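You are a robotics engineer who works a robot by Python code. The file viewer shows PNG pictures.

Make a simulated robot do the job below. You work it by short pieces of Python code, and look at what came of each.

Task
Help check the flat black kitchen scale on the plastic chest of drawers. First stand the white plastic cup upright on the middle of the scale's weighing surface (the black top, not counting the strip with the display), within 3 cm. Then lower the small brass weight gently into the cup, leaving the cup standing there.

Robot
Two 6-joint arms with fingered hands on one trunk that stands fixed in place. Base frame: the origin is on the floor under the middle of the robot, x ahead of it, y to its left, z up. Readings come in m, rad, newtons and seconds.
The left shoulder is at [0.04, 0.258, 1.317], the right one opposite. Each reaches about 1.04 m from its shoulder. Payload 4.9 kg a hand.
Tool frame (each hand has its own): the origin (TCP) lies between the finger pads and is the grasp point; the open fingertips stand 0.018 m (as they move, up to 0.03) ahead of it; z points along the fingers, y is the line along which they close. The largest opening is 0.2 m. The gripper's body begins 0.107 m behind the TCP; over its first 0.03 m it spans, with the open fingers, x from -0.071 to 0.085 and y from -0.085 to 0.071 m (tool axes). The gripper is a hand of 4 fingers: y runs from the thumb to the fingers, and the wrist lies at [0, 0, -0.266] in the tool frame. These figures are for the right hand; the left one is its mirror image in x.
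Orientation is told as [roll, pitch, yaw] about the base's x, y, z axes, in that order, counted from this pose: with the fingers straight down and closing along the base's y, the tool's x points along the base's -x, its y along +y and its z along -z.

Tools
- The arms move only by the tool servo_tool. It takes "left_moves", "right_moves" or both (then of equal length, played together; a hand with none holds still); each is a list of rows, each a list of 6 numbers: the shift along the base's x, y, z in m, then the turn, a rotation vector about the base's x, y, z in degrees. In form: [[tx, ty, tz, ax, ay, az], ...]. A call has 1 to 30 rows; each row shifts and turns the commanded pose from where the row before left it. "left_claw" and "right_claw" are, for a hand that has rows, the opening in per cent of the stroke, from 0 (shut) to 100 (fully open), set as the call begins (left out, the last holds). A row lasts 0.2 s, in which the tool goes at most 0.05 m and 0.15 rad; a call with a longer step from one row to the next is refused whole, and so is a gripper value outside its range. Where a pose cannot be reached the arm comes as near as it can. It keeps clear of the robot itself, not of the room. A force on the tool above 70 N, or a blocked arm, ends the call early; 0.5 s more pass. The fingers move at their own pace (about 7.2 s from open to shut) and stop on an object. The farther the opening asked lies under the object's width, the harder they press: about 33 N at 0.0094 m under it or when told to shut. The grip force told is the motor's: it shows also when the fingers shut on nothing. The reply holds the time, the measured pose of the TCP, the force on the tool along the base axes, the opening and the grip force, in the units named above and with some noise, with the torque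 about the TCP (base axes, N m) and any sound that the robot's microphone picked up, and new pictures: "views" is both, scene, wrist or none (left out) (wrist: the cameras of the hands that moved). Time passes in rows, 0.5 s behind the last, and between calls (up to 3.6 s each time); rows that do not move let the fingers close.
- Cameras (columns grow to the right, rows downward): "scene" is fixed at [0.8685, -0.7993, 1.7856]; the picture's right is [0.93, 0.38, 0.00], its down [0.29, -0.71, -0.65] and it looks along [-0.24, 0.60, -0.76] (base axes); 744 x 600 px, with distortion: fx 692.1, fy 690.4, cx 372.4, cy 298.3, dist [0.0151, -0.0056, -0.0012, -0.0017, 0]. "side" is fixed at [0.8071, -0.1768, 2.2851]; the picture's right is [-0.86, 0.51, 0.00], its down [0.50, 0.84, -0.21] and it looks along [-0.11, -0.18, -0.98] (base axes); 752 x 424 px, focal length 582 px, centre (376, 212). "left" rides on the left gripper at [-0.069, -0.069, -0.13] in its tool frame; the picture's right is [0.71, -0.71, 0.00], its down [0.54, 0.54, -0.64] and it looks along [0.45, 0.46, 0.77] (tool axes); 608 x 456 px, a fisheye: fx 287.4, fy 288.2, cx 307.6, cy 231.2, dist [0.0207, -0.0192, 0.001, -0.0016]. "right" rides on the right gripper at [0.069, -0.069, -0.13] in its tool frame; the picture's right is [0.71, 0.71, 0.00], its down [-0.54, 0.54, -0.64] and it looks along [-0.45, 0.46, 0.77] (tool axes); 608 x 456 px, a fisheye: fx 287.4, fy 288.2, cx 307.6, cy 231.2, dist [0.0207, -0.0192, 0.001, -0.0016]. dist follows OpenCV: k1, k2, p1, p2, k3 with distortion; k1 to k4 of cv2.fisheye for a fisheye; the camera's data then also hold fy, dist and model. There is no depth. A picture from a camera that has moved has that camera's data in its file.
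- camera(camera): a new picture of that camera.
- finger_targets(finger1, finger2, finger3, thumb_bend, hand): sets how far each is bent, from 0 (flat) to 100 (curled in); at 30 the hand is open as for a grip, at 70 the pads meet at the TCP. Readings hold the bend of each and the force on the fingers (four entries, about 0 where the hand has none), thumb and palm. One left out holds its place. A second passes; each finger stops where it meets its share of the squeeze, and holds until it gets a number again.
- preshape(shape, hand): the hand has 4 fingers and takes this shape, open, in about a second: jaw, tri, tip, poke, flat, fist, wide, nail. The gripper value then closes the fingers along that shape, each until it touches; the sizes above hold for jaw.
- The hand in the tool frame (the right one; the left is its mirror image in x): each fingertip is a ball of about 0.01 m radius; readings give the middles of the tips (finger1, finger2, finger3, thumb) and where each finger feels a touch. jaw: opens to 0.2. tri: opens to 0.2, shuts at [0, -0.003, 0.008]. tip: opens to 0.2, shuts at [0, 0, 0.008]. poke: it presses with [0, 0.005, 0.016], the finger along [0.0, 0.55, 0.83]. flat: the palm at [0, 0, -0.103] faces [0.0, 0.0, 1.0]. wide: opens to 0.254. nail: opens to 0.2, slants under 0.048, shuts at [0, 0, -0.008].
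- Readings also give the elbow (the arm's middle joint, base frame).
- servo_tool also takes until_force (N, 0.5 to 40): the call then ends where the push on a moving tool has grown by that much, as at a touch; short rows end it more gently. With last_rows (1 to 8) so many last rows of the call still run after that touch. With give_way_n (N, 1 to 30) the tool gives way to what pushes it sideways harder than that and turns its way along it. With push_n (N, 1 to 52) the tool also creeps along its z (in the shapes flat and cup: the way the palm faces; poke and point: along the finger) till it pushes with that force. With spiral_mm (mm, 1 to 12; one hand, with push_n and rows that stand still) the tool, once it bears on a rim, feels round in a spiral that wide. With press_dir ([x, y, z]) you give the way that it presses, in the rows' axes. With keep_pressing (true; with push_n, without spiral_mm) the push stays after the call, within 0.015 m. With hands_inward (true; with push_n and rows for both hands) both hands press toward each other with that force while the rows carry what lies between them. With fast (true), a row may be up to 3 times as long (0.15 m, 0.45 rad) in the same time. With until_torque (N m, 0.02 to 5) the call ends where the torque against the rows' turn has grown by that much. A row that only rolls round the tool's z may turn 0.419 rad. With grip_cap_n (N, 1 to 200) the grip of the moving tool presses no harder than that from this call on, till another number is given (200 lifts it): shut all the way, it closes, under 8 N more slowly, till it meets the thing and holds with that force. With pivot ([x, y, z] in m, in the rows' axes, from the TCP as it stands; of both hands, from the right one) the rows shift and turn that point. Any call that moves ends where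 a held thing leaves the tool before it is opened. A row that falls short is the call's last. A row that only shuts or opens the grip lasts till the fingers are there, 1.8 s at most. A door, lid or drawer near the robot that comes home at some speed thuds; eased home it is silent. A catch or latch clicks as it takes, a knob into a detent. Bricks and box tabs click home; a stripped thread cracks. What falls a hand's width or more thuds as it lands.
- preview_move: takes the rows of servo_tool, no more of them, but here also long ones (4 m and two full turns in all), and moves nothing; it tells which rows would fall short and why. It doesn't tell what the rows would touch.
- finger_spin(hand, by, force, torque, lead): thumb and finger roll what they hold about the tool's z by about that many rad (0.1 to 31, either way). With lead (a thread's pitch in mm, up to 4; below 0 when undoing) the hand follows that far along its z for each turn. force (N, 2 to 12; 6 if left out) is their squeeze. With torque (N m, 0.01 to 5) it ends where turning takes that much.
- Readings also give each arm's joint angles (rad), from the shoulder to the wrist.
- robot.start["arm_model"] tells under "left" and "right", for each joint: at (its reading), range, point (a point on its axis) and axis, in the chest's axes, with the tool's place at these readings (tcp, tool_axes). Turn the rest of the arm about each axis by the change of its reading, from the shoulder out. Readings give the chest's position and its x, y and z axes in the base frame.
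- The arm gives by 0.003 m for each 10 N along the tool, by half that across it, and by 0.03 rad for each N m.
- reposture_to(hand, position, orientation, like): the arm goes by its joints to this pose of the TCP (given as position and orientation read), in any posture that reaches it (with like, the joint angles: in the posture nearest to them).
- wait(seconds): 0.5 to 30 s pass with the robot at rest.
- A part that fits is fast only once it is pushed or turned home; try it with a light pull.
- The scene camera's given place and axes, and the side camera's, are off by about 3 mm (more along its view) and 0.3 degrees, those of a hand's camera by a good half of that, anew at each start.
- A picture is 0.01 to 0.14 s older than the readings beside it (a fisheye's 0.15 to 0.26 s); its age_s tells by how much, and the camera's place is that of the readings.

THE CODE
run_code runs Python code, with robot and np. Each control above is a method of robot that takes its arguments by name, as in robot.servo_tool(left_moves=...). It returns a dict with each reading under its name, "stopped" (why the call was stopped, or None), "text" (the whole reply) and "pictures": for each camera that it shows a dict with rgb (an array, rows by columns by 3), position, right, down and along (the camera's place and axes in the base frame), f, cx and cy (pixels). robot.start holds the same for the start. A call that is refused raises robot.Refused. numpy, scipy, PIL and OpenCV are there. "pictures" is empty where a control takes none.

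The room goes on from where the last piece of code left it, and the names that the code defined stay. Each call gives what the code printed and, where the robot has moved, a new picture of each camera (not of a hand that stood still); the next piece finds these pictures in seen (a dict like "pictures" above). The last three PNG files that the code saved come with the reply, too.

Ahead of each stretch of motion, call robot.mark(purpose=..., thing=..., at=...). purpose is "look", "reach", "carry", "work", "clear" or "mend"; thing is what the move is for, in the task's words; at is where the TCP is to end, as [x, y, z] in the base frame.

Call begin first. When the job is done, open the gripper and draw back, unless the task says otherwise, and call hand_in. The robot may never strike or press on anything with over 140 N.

Request:
begin()

```text
The code runs in /workdir/runs/start0.
clock: 0.0
left_position: [0.7374, 0.0036, 1.2682]
left_orientation: [0.001, -0.003, -0.365]
left_ft_force: [0.0, -0.1, -0.7]
left_torque: [0.0, -0.01, 0.04]
left_gripper_width: 0.2
left_gripper_force: 0.1
left_shape: jaw
left_bend: [30.0, 30.0, 30.0, 30.0]
left_finger forces: [0.0, 0.1, 0.0, 0.0, 0.1, 0.0]
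left_fingertips: [[-0.1096, 0.0003, 0.0072], [-0.0003, 0.1097, 0.0081], [0.1099, 0.0002, 0.0083], [0.0004, -0.1092, 0.0079]]
left_joint angles: [1.731, -0.339, 0.0, 0.255, 1.126, -2.606, 2.632]
left_elbow: [0.3829, 0.1346, 1.4038]
right_position: [0.4528, -0.5156, 1.2524]
right_orientation: [0.0, 0.0, -0.366]
right_ft_force: [-0.2, 0.4, 0.0]
right_torque: [-0.01, -0.02, 0.0]
right_gripper_width: 0.1999
right_gripper_force: 0.1
right_shape: jaw
right_bend: [30.0, 30.0, 30.0, 30.0]
right_finger forces: [0.0, 0.0, 0.0, 0.1, 0.0, 0.0]
right_fingertips: [[0.1088, 0.0003, 0.0083], [0.0004, 0.1089, 0.0077], [-0.1088, 0.0005, 0.008], [-0.0001, -0.1104, 0.0081]]
right_joint angles: [0.075, 2.155, 0.0, 1.815, -1.559, 1.826, 1.566]
right_elbow: [0.0571, -0.5707, 1.5244]
chest position: [-0.0006, 0.0008, 1.3172]
chest axes: [[1.0, 0.0, 0.0], [0.0, 1.0, 0.0], [0.0, 0.0, 1.0]]
at 0 s; pictures: scene, right, left, side
```

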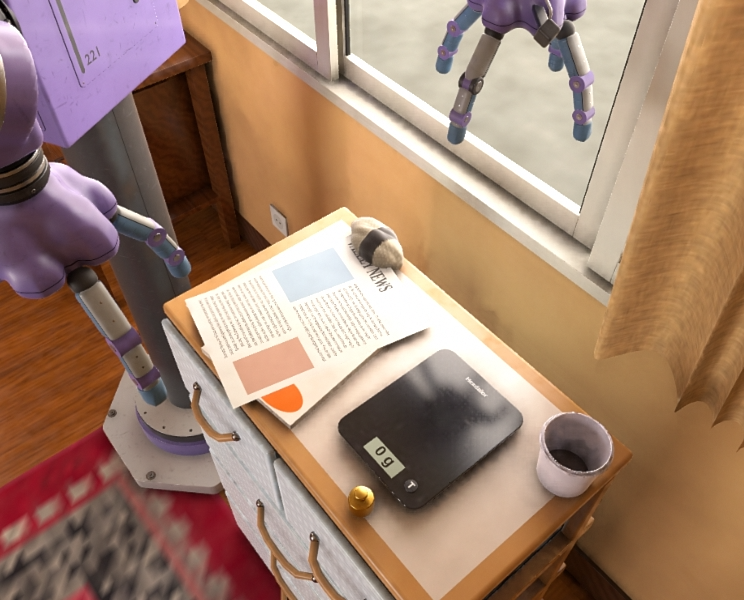

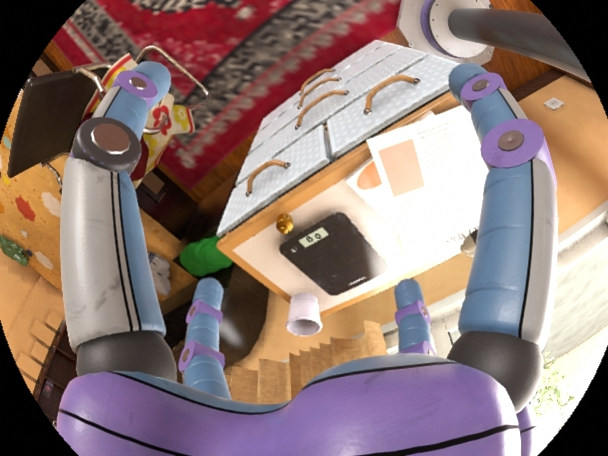

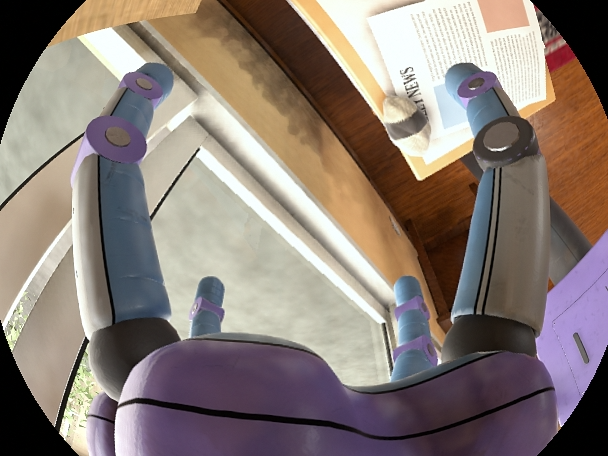

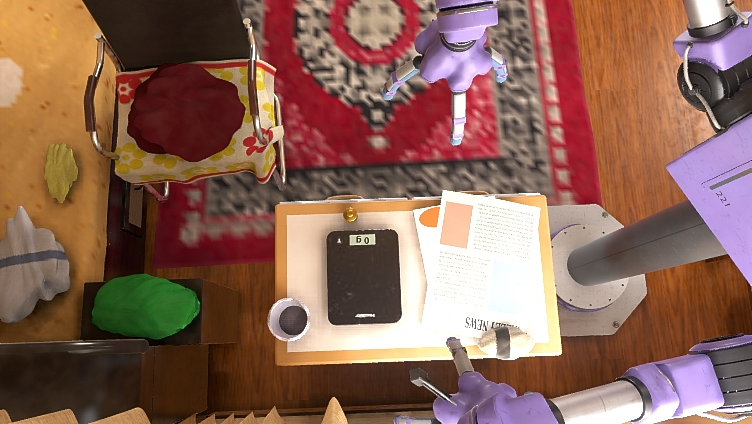

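```python
import cv2, json
from PIL import Image
S=robot.start
print(S.keys())
for k,p in S['pictures'].items():
    print(k,{a:(b if a!='rgb' else b.shape) for a,b in p.items()})
print(S['arm_model'])
def crop(p,x0,y0,x1,y1,s,name):
    im=Image.fromarray(p['rgb'] if isinstance(p,dict) else p).crop((x0,y0,x1,y1)).resize(((x1-x0)*s,(y1-y0)*s),Image.BICUBIC)
    im.save(name)
P0=S['pictures']
crop(P0['scene'],320,330,640,540,4,'a.png')
crop(P0['side'],255,190,425,350,6,'b.png')
crop(P0['right'],255,195,405,345,6,'c.png')
```

```text
dict_keys(['stopped', 'text', 'clock', 'left_position', 'left_orientation', 'left_ft_force', 'left_torque', 'left_gripper_width', 'left_gripper_force', 'left_shape', 'left_bend', 'left_finger forces', 'left_fingertips', 'left_joint angles', 'left_elbow', 'right_position', 'right_orientation', 'right_ft_force', 'right_torque', 'right_gripper_width', 'right_gripper_force', 'right_shape', 'right_bend', 'right_finger forces', 'right_fingertips', 'right_joint angles', 'right_elbow', 'chest position', 'chest axes', 'pictures', 'arm_model'])
scene {'position': array([ 0.8685, -0.7993,  1.7856]), 'right': array([0.9268, 0.3755, 0.    ]), 'down': array([ 0.2862, -0.7064, -0.6474]), 'along': array([-0.2431,  0.6   , -0.7621]), 'f': 692.1, 'cx': 372.4, 'cy': 298.3, 'fy': 690.4, 'dist': array([ 0.0151, -0.0056, -0.0012, -0.0017,  0.    ]), 'model': 'radial', 'age_s': 0.116, 'rgb': (600, 744, 3)}
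right {'position': array([ 0.3649, -0.5555,  1.3829]), 'right': array([-4.072e-01,  9.133e-01,  8.000e-04]), 'down': array([0.7001, 0.3116, 0.6425]), 'along': array([ 0.5866,  0.2623, -0.7663]), 'f': 287.4, 'cx': 307.6, 'cy': 231.2, 'fy': 288.2, 'dist': array([ 0.0207, -0.0192,  0.001 , -0.0016]), 'model': 'fisheye', 'age_s': 0.257, 'rgb': (456, 608, 3)}
left {'position': array([ 0.7783, -0.0866,  1.3985]), 'right': array([-9.134e-01, -4.071e-01, -3.000e-04]), 'down': array([-0.3123,  0.7002,  0.6419]), 'along': array([-0.2611,  0.5865, -0.7668]), 'f': 287.4, 'cx': 307.6, 'cy': 231.2, 'fy': 288.2, 'dist': array([ 0.0207, -0.0192,  0.001 , -0.0016]), 'model': 'fisheye', 'age_s': 0.233, 'rgb': (456, 608, 3)}
side {'position': array([ 0.8071, -0.1768,  2.2851]), 'right': array([-0.8623,  0.5064,  0.    ]), 'down': array([ 0.4953,  0.8434, -0.2084]), 'along': array([-0.1055, -0.1797, -0.9781]), 'f': 582.5, 'cx': 376.0, 'cy': 212.0, 'age_s': 0.107, 'rgb': (424, 752, 3)}
{'left': {'at': [1.73206, -0.33947, 0.0, 0.25534, 1.12644, -2.60578, 2.63231], 'range': [[-1.15192, 2.96706], [-0.40143, 2.56563], [0.0, 0.0], [0.03491, 2.51327], [-2.86234, 2.86234], [-2.86234, 2.86234], [-3.00197, 3.00197]], 'point': [[0.04, 0.1816, 0.0], [0.04, 0.2581, 0.0], [0.1442, 0.2208, 0.017], [0.382, 0.1339, 0.0889], [0.5043, 0.0901, 0.1092], [0.737, 0.0029, 0.2163], [0.7371, 0.0029, 0.1613]], 'axis': [[0.0, -1.0, 0.0], [-0.1606, 0.0, 0.987], [0.0, 0.0, 0.0], [-0.3286, -0.9429, -0.0535], [-0.86, 0.3222, -0.3958], [-0.8577, -0.1242, 0.4989], [-0.0014, -0.0002, 1.0]], 'slides': [False, False, False, False, False, False, False], 'tcp': [0.7374, 0.003, -0.0494], 'tool_axes': [[-0.9339, 0.3574, -0.0013], [0.3574, 0.9339, 0.0007], [0.0014, 0.0002, -1.0]]}, 'right': {'at': [0.07435, 2.15618, 0.0, 1.81567, -1.55806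, 1.82509, 1.56626], 'range': [[-1.15192, 2.96706], [-0.40143, 2.56563], [0.0, 0.0], [0.03491, 2.51327], [-2.86234, 2.86234], [-2.86234, 2.86234], [-3.00197, 3.00197]], 'point': [[0.04, -0.1817, 0.0], [0.04, -0.2581, 0.0], [0.0354, -0.3514, 0.0617], [0.0574, -0.5692, 0.208], [0.1884, -0.5699, 0.2183], [0.4528, -0.5153, 0.2017], [0.4528, -0.5152, 0.1467]], 'axis': [[0.0, -1.0, 0.0], [-0.9972, 0.0, -0.0743], [0.0, 0.0, 0.0], [-0.062, 0.5525, 0.8312], [0.9774, 0.2021, -0.0615], [0.3134, 0.8073, -0.5], [0.0, 0.0002, -1.0]], 'slides': [False, False, False, False, False, False, False], 'tcp': [0.4528, -0.5152, -0.064], 'tool_axes': [[-0.9339, 0.3576, 0.0001], [0.3576, 0.9339, 0.0001], [0.0, 0.0002, -1.0]]}}
at 0 s; pictures: a.png, b.png, c.png
```

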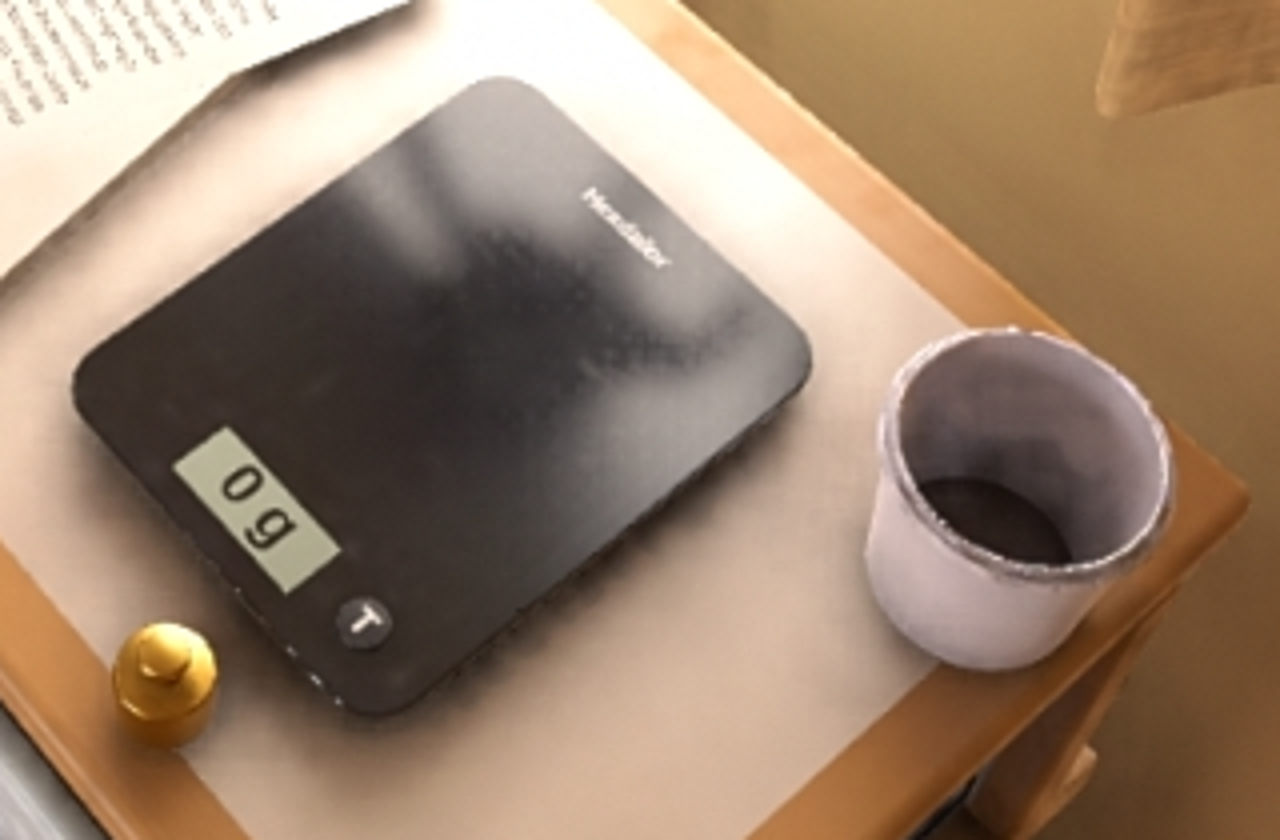

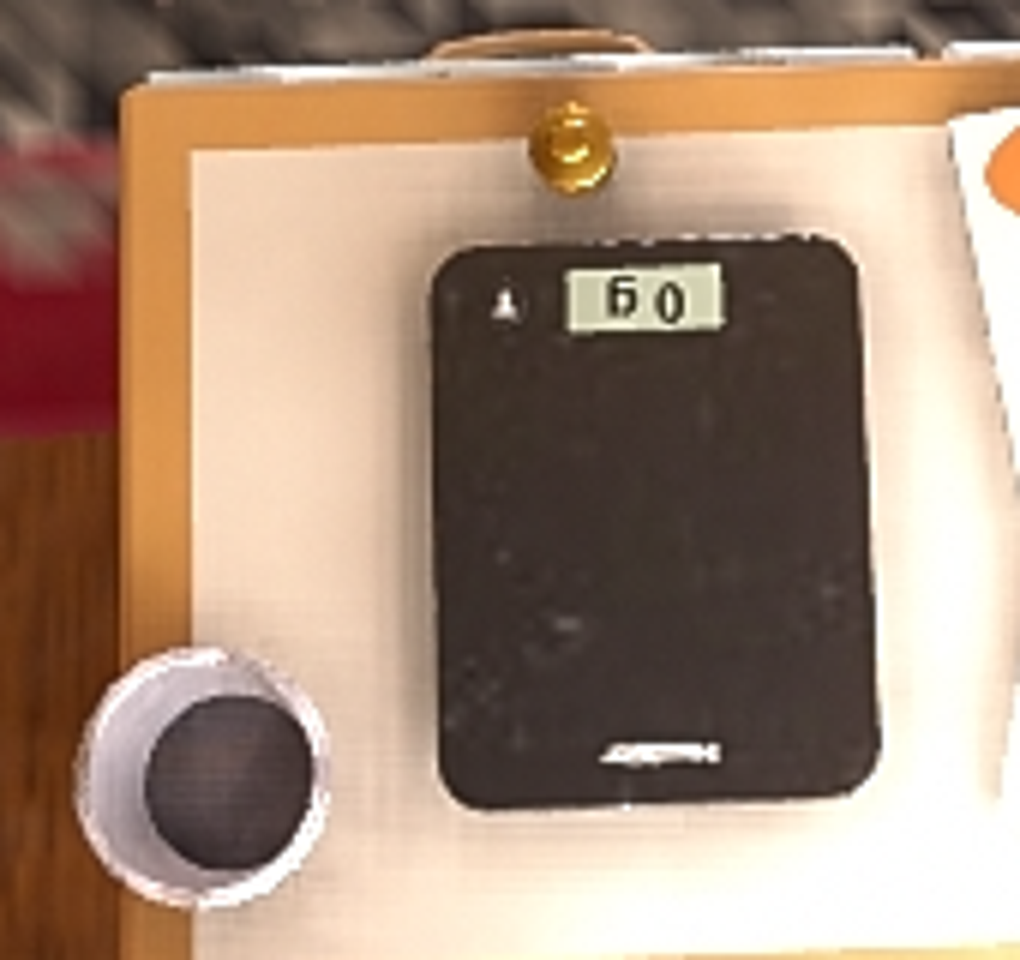

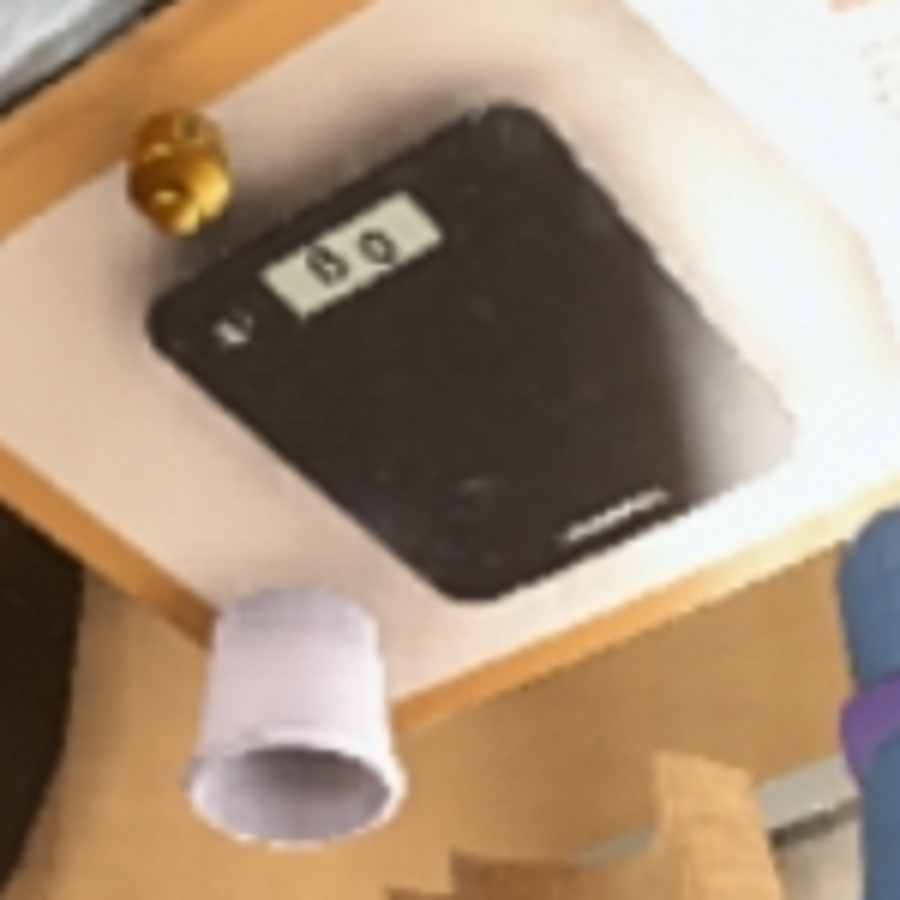

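```python
from scipy.optimize import least_squares
from scipy.spatial.transform import Rotation as Rot
def K(p): return np.array([[p['f'],0,p['cx']],[0,p.get('fy',p['f']),p['cy']],[0,0,1.]])
def RM(p): return np.array([p['right'],p['down'],p['along']])
def ray(p,uv):
    uv=np.array(uv,float).reshape(1,1,2)
    if p.get('model')=='fisheye': n=cv2.fisheye.undistortPoints(uv,K(p),np.array(p['dist'],float))
    elif 'dist' in p: n=cv2.undistortPoints(uv,K(p),np.array(p['dist'],float))
    else: n=cv2.undistortPoints(uv,K(p),None)
    d=RM(p).T@np.array([*n.ravel(),1]); return d/np.linalg.norm(d)
def proj(p,X):
    X=np.atleast_2d(X); c=(X-p['position'])@RM(p).T
    if p.get('model')=='fisheye':
        r=np.hypot(c[:,0],c[:,1]); th=np.arctan2(r,c[:,2]); k=p['dist']
        td=th*(1+k[0]*th**2+k[1]*th**4+k[2]*th**6+k[3]*th**8)
        return np.c_[p['f']*td*c[:,0]/r+p['cx'],p['fy']*td*c[:,1]/r+p['cy']]
    return cv2.projectPoints(c,np.zeros(3),np.zeros(3),K(p),np.array(p.get('dist',np.zeros(5)),float))[0].reshape(-1,2)
def tri(obs):
    A=np.zeros((3,3));b=np.zeros(3)
    for p,uv in obs:
        d=ray(p,uv);M=np.eye(3)-np.outer(d,d);A+=M;b+=M@p['position']
    X=np.linalg.solve(A,b)
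    return X,[np.round(proj(p,X)[0]-uv,1) for p,uv in obs]
def onz(p,uv,z):
    d=ray(p,uv);return p['position']+d*(z-p['position'][2])/d[2]
sc=lambda u,v:(P0['scene'],np.array([320+u/4-.5,330+v/4-.5]))
sd=lambda u,v:(P0['side'],np.array([255+u/6-.5,190+v/6-.5]))
rt=lambda u,v:(P0['right'],np.array([255+u/6-.5,195+v/6-.5]))
F={'d1':[sc(172,467),sd(722,262),rt(403,190)],'d2':[sc(228,427),sd(724,327),rt(444,238)],'d3':[sc(341,550),sd(568,334),rt(303,322)],'d4':[sc(287,594),sd(566,269),rt(261,271)],
'T':[sc(364,623),sd(506,303),rt(232,331)],'logo':[sc(626,228),sd(661,753),rt(615,517)],
'knob':[sc(163,648),sd(570,143),rt(183,212)],'rim':[sc(1026,452),sd(203,776),rt(296,788)]}
np.set_printoptions(precision=4,suppress=True)
for k,o in F.items():
    print(k,*tri(o), '|',tri(o[:2])[0])
print('corner',tri([sc(1250,492),(P0['side'],np.array([275.5,366]))]))
print('incorner',tri([(P0['side'],np.array([255+191/6-.5,190+152/6-.5])),(P0['right'],np.array([231.,250]))]))
```

```text
d1 [ 0.6864 -0.3815  0.9342] [array([1.2, 1.2]), array([ 1.3, -0.3]), array([-0.3,  0.6])] | [ 0.6876 -0.3823  0.9388]
d2 [ 0.6989 -0.3595  0.9345] [array([1.6, 0.9]), array([ 1.2, -0.5]), array([-0.2,  0.3])] | [ 0.6995 -0.36    0.937 ]
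d3 [ 0.7523 -0.3884  0.9363] [array([2.5, 0.8]), array([ 1.2, -0.9]), array([0. , 0.1])] | [ 0.7524 -0.3885  0.9369]
d4 [ 0.74   -0.4102  0.9333] [array([1.5, 1.7]), array([ 1.5, -0.4]), array([-0.1,  0.6])] | [ 0.741  -0.4108  0.9386]
T [ 0.7675 -0.4103  0.9362] [array([1.9, 0.8]), array([ 1.3, -0.5]), array([-0.3,  0.2])] | [ 0.7679 -0.4109  0.9386]
logo [ 0.8026 -0.2297  0.9352] [array([1.4, 0.5]), array([ 1.3, -0.4]), array([-0.4,  0.2])] | [ 0.8031 -0.2308  0.9373]
knob [ 0.7134 -0.4496  0.9497] [array([2.3, 1.7]), array([ 2. , -0.5]), array([-0.5,  0.7])] | [ 0.7148 -0.4504  0.9557]
rim [ 0.95   -0.3048  0.9971] [array([2.2, 0.8]), array([ 1.3, -0.6]), array([-0. ,  0.1])] | [ 0.9499 -0.305   0.998 ]
corner (array([ 1.0352, -0.2354,  0.9092]), [array([2.9, 0.8]), array([ 1.5, -0.8])])
incorner (array([ 0.8489, -0.5329,  0.9122]), [array([-0.2, -0.2]), array([ 0.3, -0. ])])
at 0 s; pictures: none, as the robot has not moved
```

```python
def avg(cam,n=5):
    ps=[robot.camera(camera=cam)['pictures'][cam] for i in range(n)]
    p=dict(ps[-1]); p['rgb']=np.mean([q['rgb'].astype(float) for q in ps],0).round().astype(np.uint8)
    for k in ['position','right','down','along']: p[k]=np.mean([q[k] for q in ps],0)
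    return p
A0={c:avg(c,4) for c in ['scene','side','right']}
def gcrop(p,x0,y0,x1,y1,s,name=None,curves=[],step=10,gamma=1):
    a=(255*(p['rgb']/255.)**gamma).astype(np.uint8)
    im=np.array(Image.fromarray(a).crop((x0,y0,x1,y1)).resize(((x1-x0)*s,(y1-y0)*s),Image.BICUBIC))
    for x in range(-(-x0//step)*step,x1,step):
        u=int((x-x0+.5)*s); cv2.line(im,(u,0),(u,10),(0,255,0),1); cv2.putText(im,str(x),(u-12,22),0,0.38,(0,255,0),1)
    for y in range(-(-y0//step)*step,y1,step):
        v=int((y-y0+.5)*s); cv2.line(im,(0,v),(10,v),(0,255,0),1); cv2.putText(im,str(y),(12,v+4),0,0.38,(0,255,0),1)
    for C in curves:
        uv=(proj(p,C)-[x0,y0]+.5)*s
        if len(uv)==1: cv2.drawMarker(im,tuple(int(t) for t in uv[0]),(255,0,0),cv2.MARKER_CROSS,10,1)
        else: cv2.polylines(im,[np.round(uv).astype(np.int32)],False,(0,255,255),1,cv2.LINE_AA)
    if name: Image.fromarray(im).save(name)
    return im
gcrop(A0['scene'],420,0,610,160,6,'a.png')
Image.fromarray(np.hstack([gcrop(A0['scene'],340,478,385,523,12),gcrop(A0['side'],328,192,373,237,12),gcrop(A0['right'],263,201,308,246,12)])).save('b.png')
gcrop(A0['scene'],0,140,220,420,4,'c.png',step=20)
```

```text
at 0 s; pictures: a.png, b.png, c.png
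```

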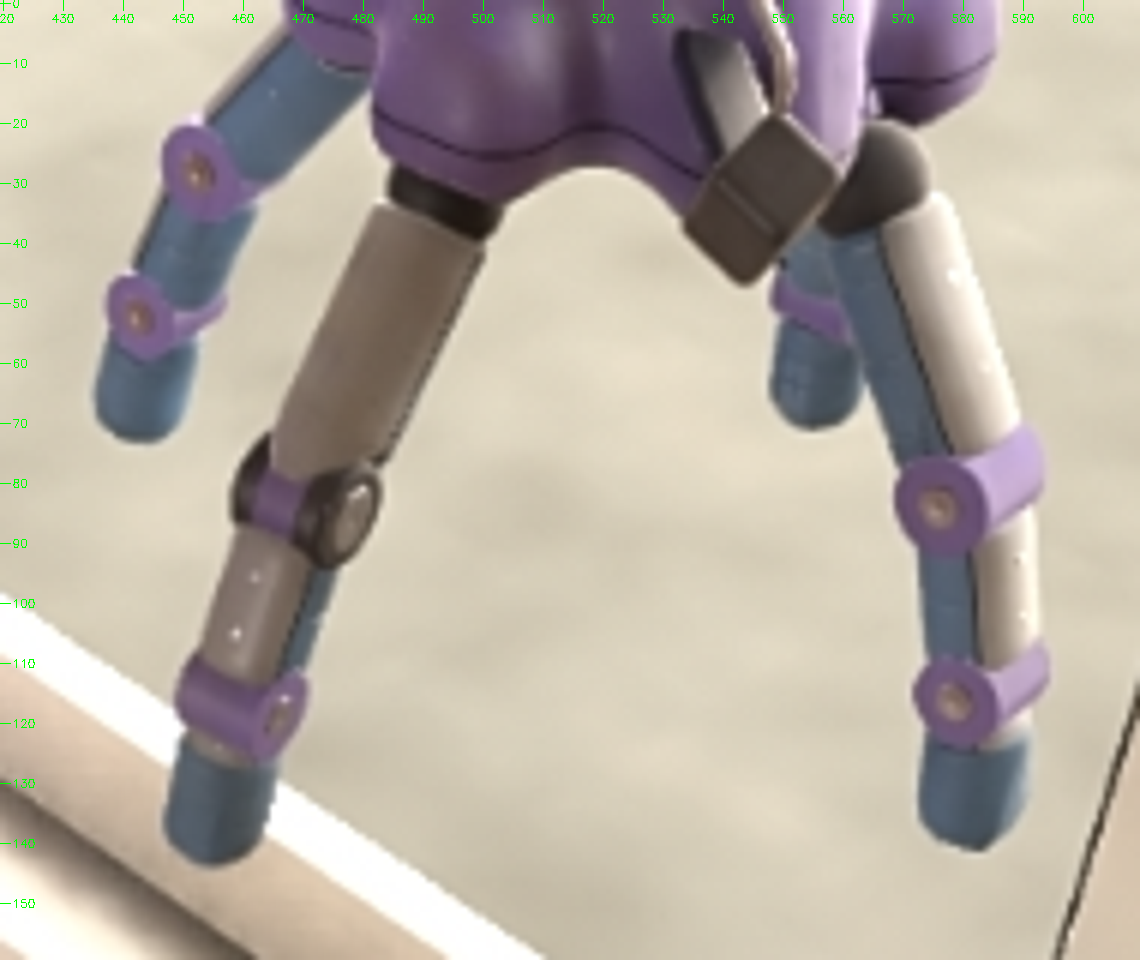

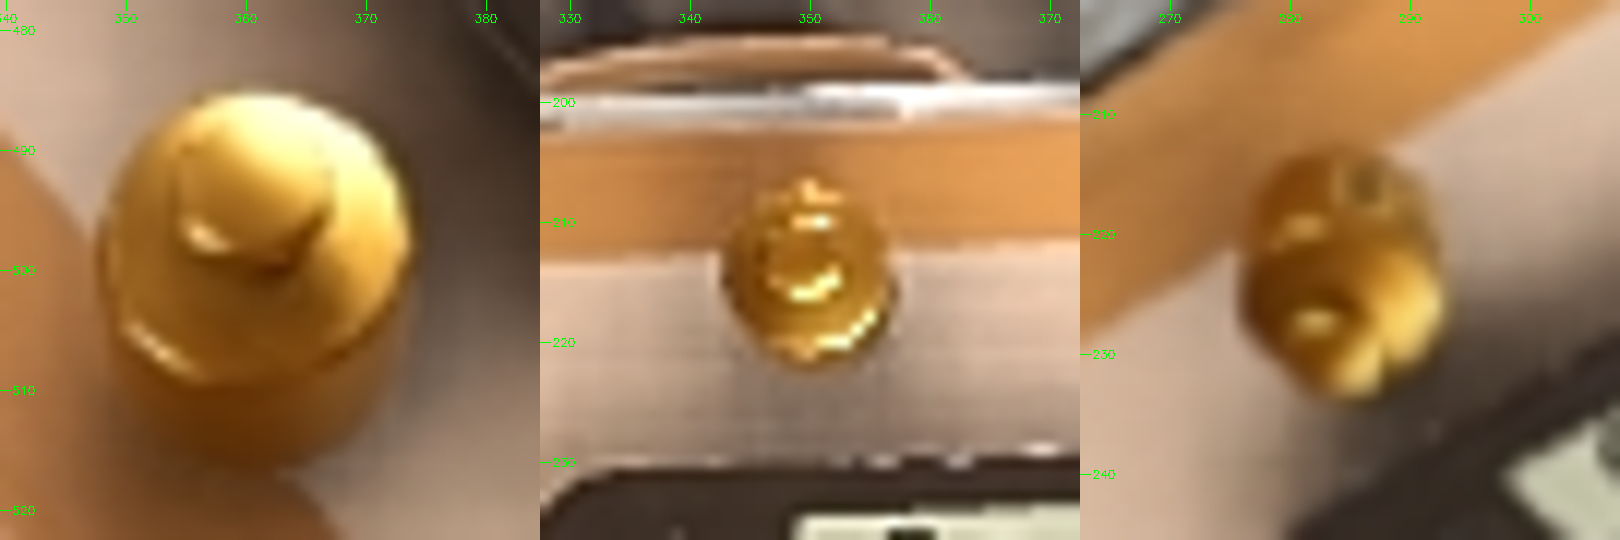

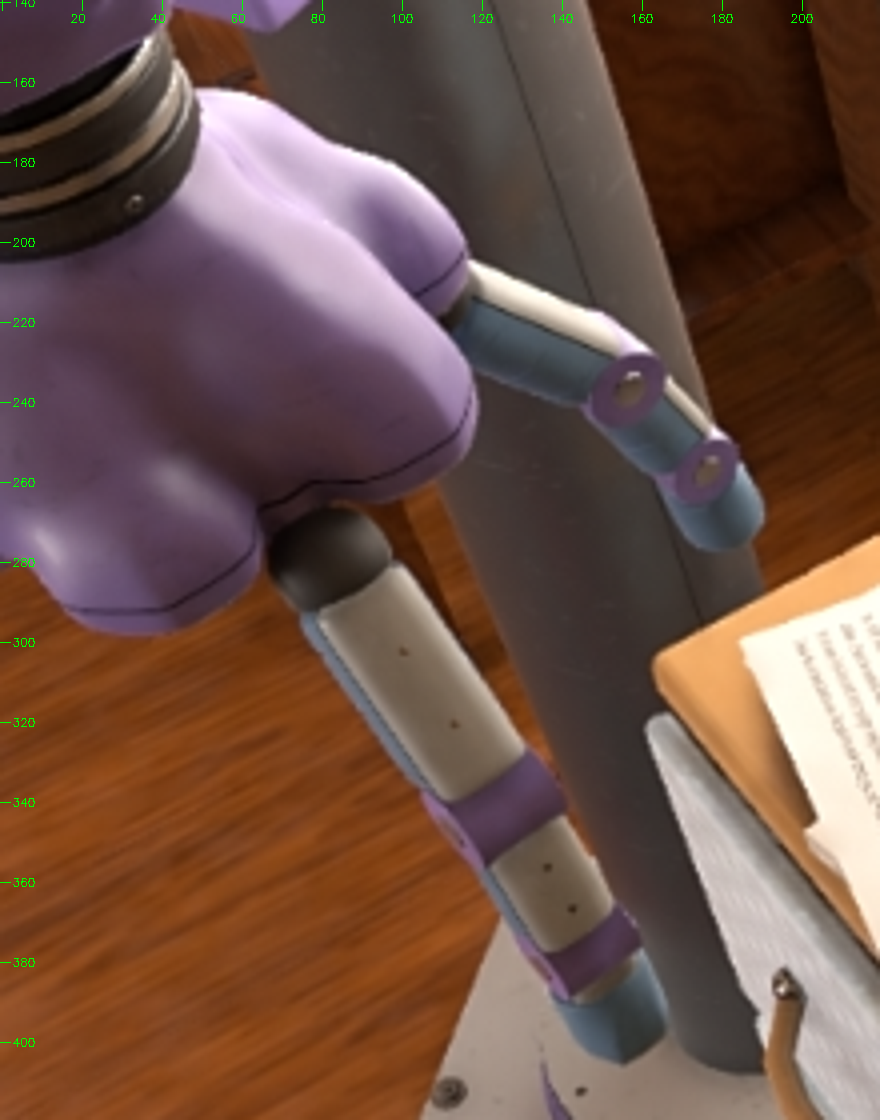

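```python
R0=np.diag([-1.,1,-1])
def TR(o): return Rot.from_euler('xyz',o).as_matrix()@R0
def tips(r,h): return np.array(r[h+'_position'])+np.array(r[h+'_fingertips'])@TR(r[h+'_orientation']).T
for h in ['left','right']:
    for c in ['scene','side','right']:
        print(h,c,proj(A0[c],tips(S,h)).round(1).tolist())
def ball(p,X,r):
    d=X-p['position'];d/=np.linalg.norm(d);a=np.cross(d,[0.3,0.1,1]);a/=np.linalg.norm(a);b=np.cross(d,a)
    t=np.linspace(0,2*np.pi,40);return X+r*(np.outer(np.cos(t),a)+np.outer(np.sin(t),b))
def circ(x,y,z,r):
    t=np.linspace(0,2*np.pi,60);return np.c_[x+r*np.cos(t),y+r*np.sin(t),z+0*t]
allt=np.r_[tips(S,'left'),tips(S,'right')]
gcrop(A0['scene'],120,0,620,420,3,'a.png',[ball(A0['scene'],X,.01) for X in allt],step=20)
gcrop(A0['side'],370,50,530,400,4,'b.png',[ball(A0['side'],X,.01) for X in allt],step=20)
gcrop(A0['right'],100,40,520,350,3,'c.png',[ball(A0['right'],X,.01) for X in allt[4:]],step=20)
```

```text
left scene [[580.9, 131.5], [555.4, 64.8], [444.1, 67.3], [456.9, 134.9]]
left side [[402.0, 421.0], [479.3, 478.7], [530.2, 398.2], [453.9, 343.6]]
left right [[433.9, 418.5], [489.3, 404.8], [524.9, 379.1], [463.8, 396.2]]
right scene [[31.9, 273.9], [179.2, 269.9], [155.3, 393.2], [-18.3, 399.9]]
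right side [[501.5, 76.0], [457.1, 137.7], [390.0, 93.4], [435.2, 32.6]]
right right [[461.0, 84.6], [405.5, 286.6], [212.0, 287.0], [153.7, 82.4]]
at 0 s; pictures: a.png, b.png, c.png
```

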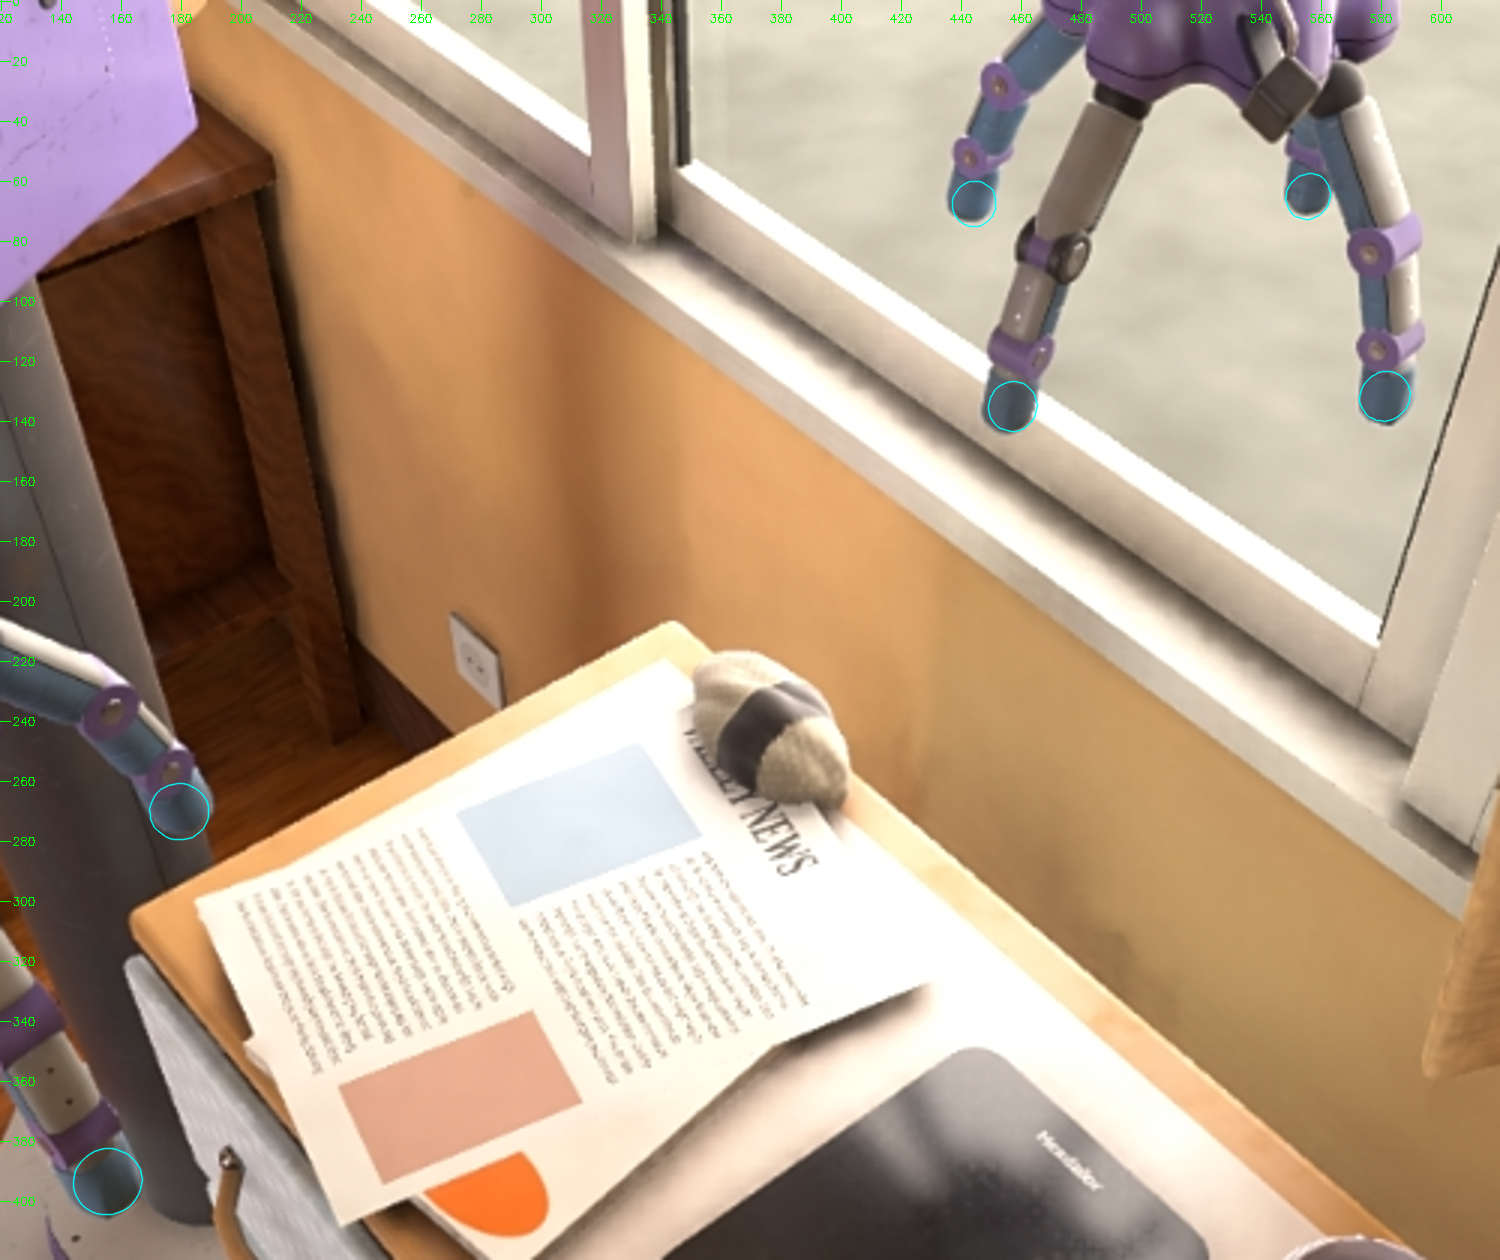

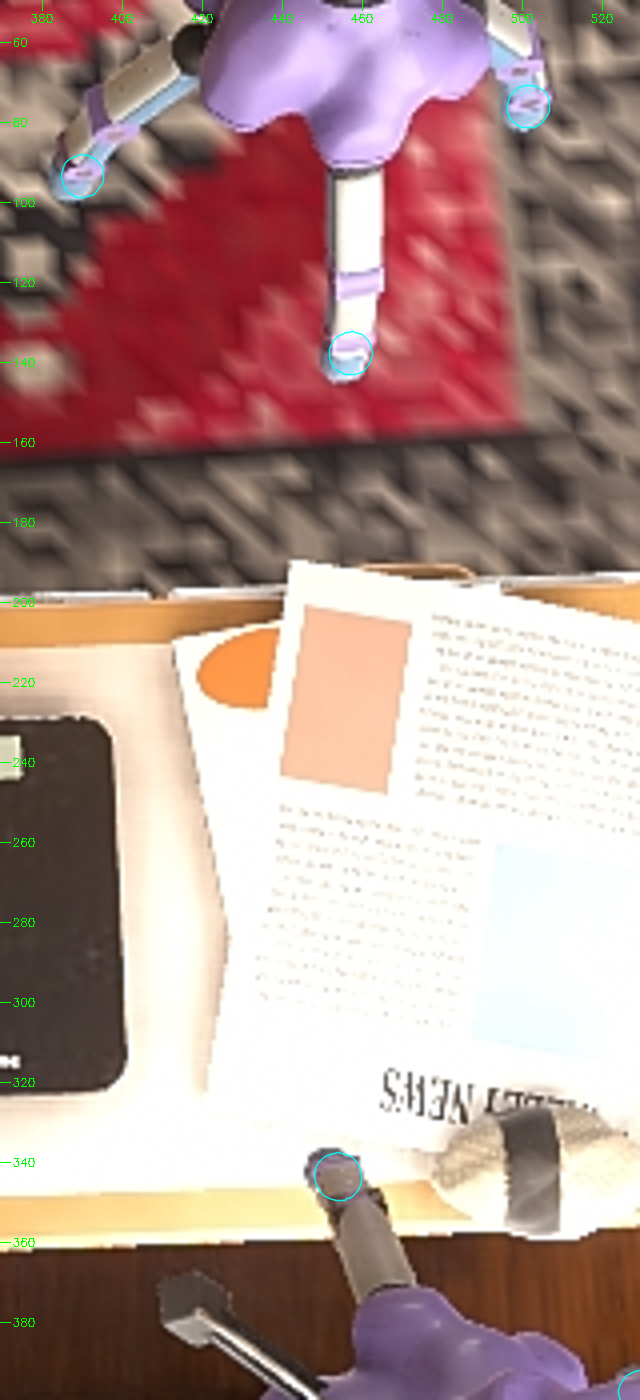

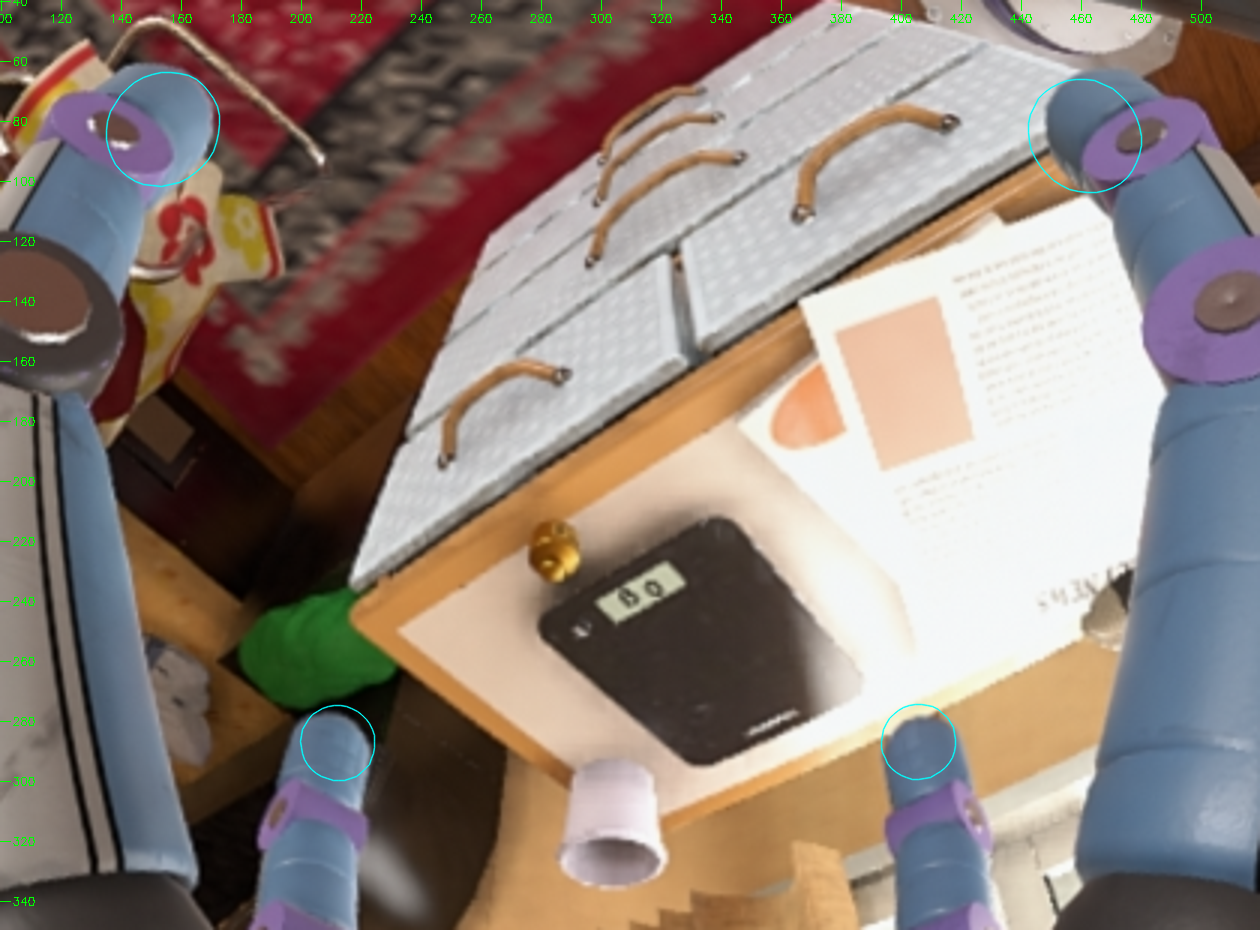

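```python
def adj(p,v):
    q=dict(p);R=Rot.from_rotvec(v[3:]).as_matrix()
    q['position']=p['position']+v[:3]
    for k in ['right','down','along']: q[k]=R@p[k]
    return q
cams=['scene','side','right']
obs={k:[(c,o[i][1]) for i,c in enumerate(cams)] for k,o in F.items() if k!='knob'}
a_=lambda u,v:('scene',np.array([120+u/3-.5,v/3-.5])); b_=lambda u,v:('side',np.array([370+u/4-.5,50+v/4-.5])); c_=lambda u,v:('right',np.array([100+u/3-.5,40+v/3-.5]))
obs['p1']=[a_(338,1085),b_(306,605),c_(836,331)]
obs['p2']=[a_(533,1009),b_(280,775),c_(882,471)]
obs['p3']=[a_(583,1102),b_(387,794),c_(975,438)]
obs['p4']=[a_(385,1185),b_(412,623),c_(938,295)]
# the scene picture: p1 is far from the scale
obs['p1'][0],obs['p2'][0],obs['p3'][0],obs['p4'][0]=a_(385,1185),a_(583,1102),a_(533,1009),a_(338,1085)
names=list(obs)
X0=np.array([tri([(A0[c],uv) for c,uv in obs[k]])[0] for k in names])
tl,trr=tips(S,'left'),tips(S,'right')
known=[('scene',tl[0],(581.3,132.2)),('scene',tl[1],(555.2,63.5)),('scene',tl[2],(443,65.8)),('scene',tl[3],(455.6,135.3)),('scene',trr[1],(179.8,267.8)),('scene',trr[2],(154,393.3)),
('side',trr[0],(501,76.3)),('side',trr[1],(455.6,138.8)),('side',trr[2],(387.8,93.7)),('side',tl[3],(452.4,342.8))]
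def res(v):
    C={c:adj(A0[c],v[6*i:6*i+6]) for i,c in enumerate(cams)};X=v[18:].reshape(-1,3);r=[]
    for k,x in zip(names,X):
        for c,uv in obs[k]: r+=list((proj(C[c],x)[0]-uv)/0.4)
    for c,x,uv in known: r+=list((proj(C[c],x)[0]-uv)/1.2)
    for i,s in enumerate([1,1,.7]): r+=list(v[6*i:6*i+3]/(.003*s))+list(v[6*i+3:6*i+6]/(.004*s))
    r+=list((X[:6,2]-X[:6,2].mean())/.0005)
    return np.array(r)
o=least_squares(res,np.r_[np.zeros(18),X0.ravel()],x_scale=.003)
print(o.cost,o.x[:18].reshape(3,6)); CV={c:o.x[6*i:6*i+6] for i,c in enumerate(cams)}
for k,x in zip(names,o.x[18:].reshape(-1,3)): print(k,x)
B0={c:adj(A0[c],CV[c]) for c in cams}
print('table',tri([(B0['side'],np.array([255+191/6-.5,190+152/6-.5])),(B0['right'],c_(397,630)[1]),(B0['scene'],np.array([437,603.]))][:2]))
print('table corner',tri([(B0['scene'],sc(1250,492)[1]),(B0['side'],np.array([275.5,366]))]))
print('knob',tri([(B0['scene'],(360.7,491.5)),(B0['side'],(349.5,213.2)),(B0['right'],(284.7,229.5))]))
print('wtop',tri([(B0['scene'],(360.7,497.3)),(B0['side'],(349.9,214.7)),(B0['right'],(284.3,226))]))
cupc=[circ(.950,-.304,.998,.046),circ(.950,-.304,.998,.041),circ(.950,-.304,.914,.036)]
Image.fromarray(np.hstack([gcrop(B0['scene'],530,405,620,505,8,None,cupc),gcrop(B0['side'],264,294,314,344,16,None,cupc)])).save('a.png')
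Image.fromarray(np.hstack([gcrop(B0['scene'],530,405,620,505,8,None,gamma=.7),gcrop(B0['side'],264,294,314,344,16)])).save('b.png')
gcrop(B0['right'],278,288,328,338,16,'c.png',cupc)
```

```text
16.74280289695273 [[ 0.0007  0.0007  0.0014 -0.0017 -0.0022  0.0016]
 [ 0.0001  0.0001  0.0001  0.0001  0.0027 -0.0028]
 [ 0.0022  0.0004 -0.0017  0.     -0.0001  0.0003]]
d1 [ 0.6859 -0.3817  0.935 ]
d2 [ 0.6982 -0.36    0.935 ]
d3 [ 0.7512 -0.3887  0.9355]
d4 [ 0.7392 -0.4105  0.9349]
T [ 0.7667 -0.4104  0.9354]
logo [ 0.802  -0.2302  0.9352]
rim [ 0.9489 -0.3051  0.9975]
p1 [ 0.4979 -0.3634  0.9273]
p2 [ 0.5665 -0.2845  0.9292]
p3 [ 0.518  -0.2424  0.93  ]
p4 [ 0.4493 -0.3221  0.9304]
table (array([ 0.8441, -0.5315,  0.9152]), [array([-0.1, -0. ]), array([0.1, 0. ])])
table corner (array([ 1.0343, -0.2358,  0.9094]), [array([0.8, 0.2]), array([ 0.4, -0.2])])
knob (array([ 0.7127, -0.4498,  0.9495]), [array([0.2, 0.7]), array([0.6, 0.1]), array([-0.1,  0.4])])
wtop (array([ 0.7135, -0.4504,  0.9365]), [array([ 0.7, -0.1]), array([-0. , -0.3]), array([ 0.2, -0.1])])
at 0 s; pictures: a.png, b.png, c.png
```

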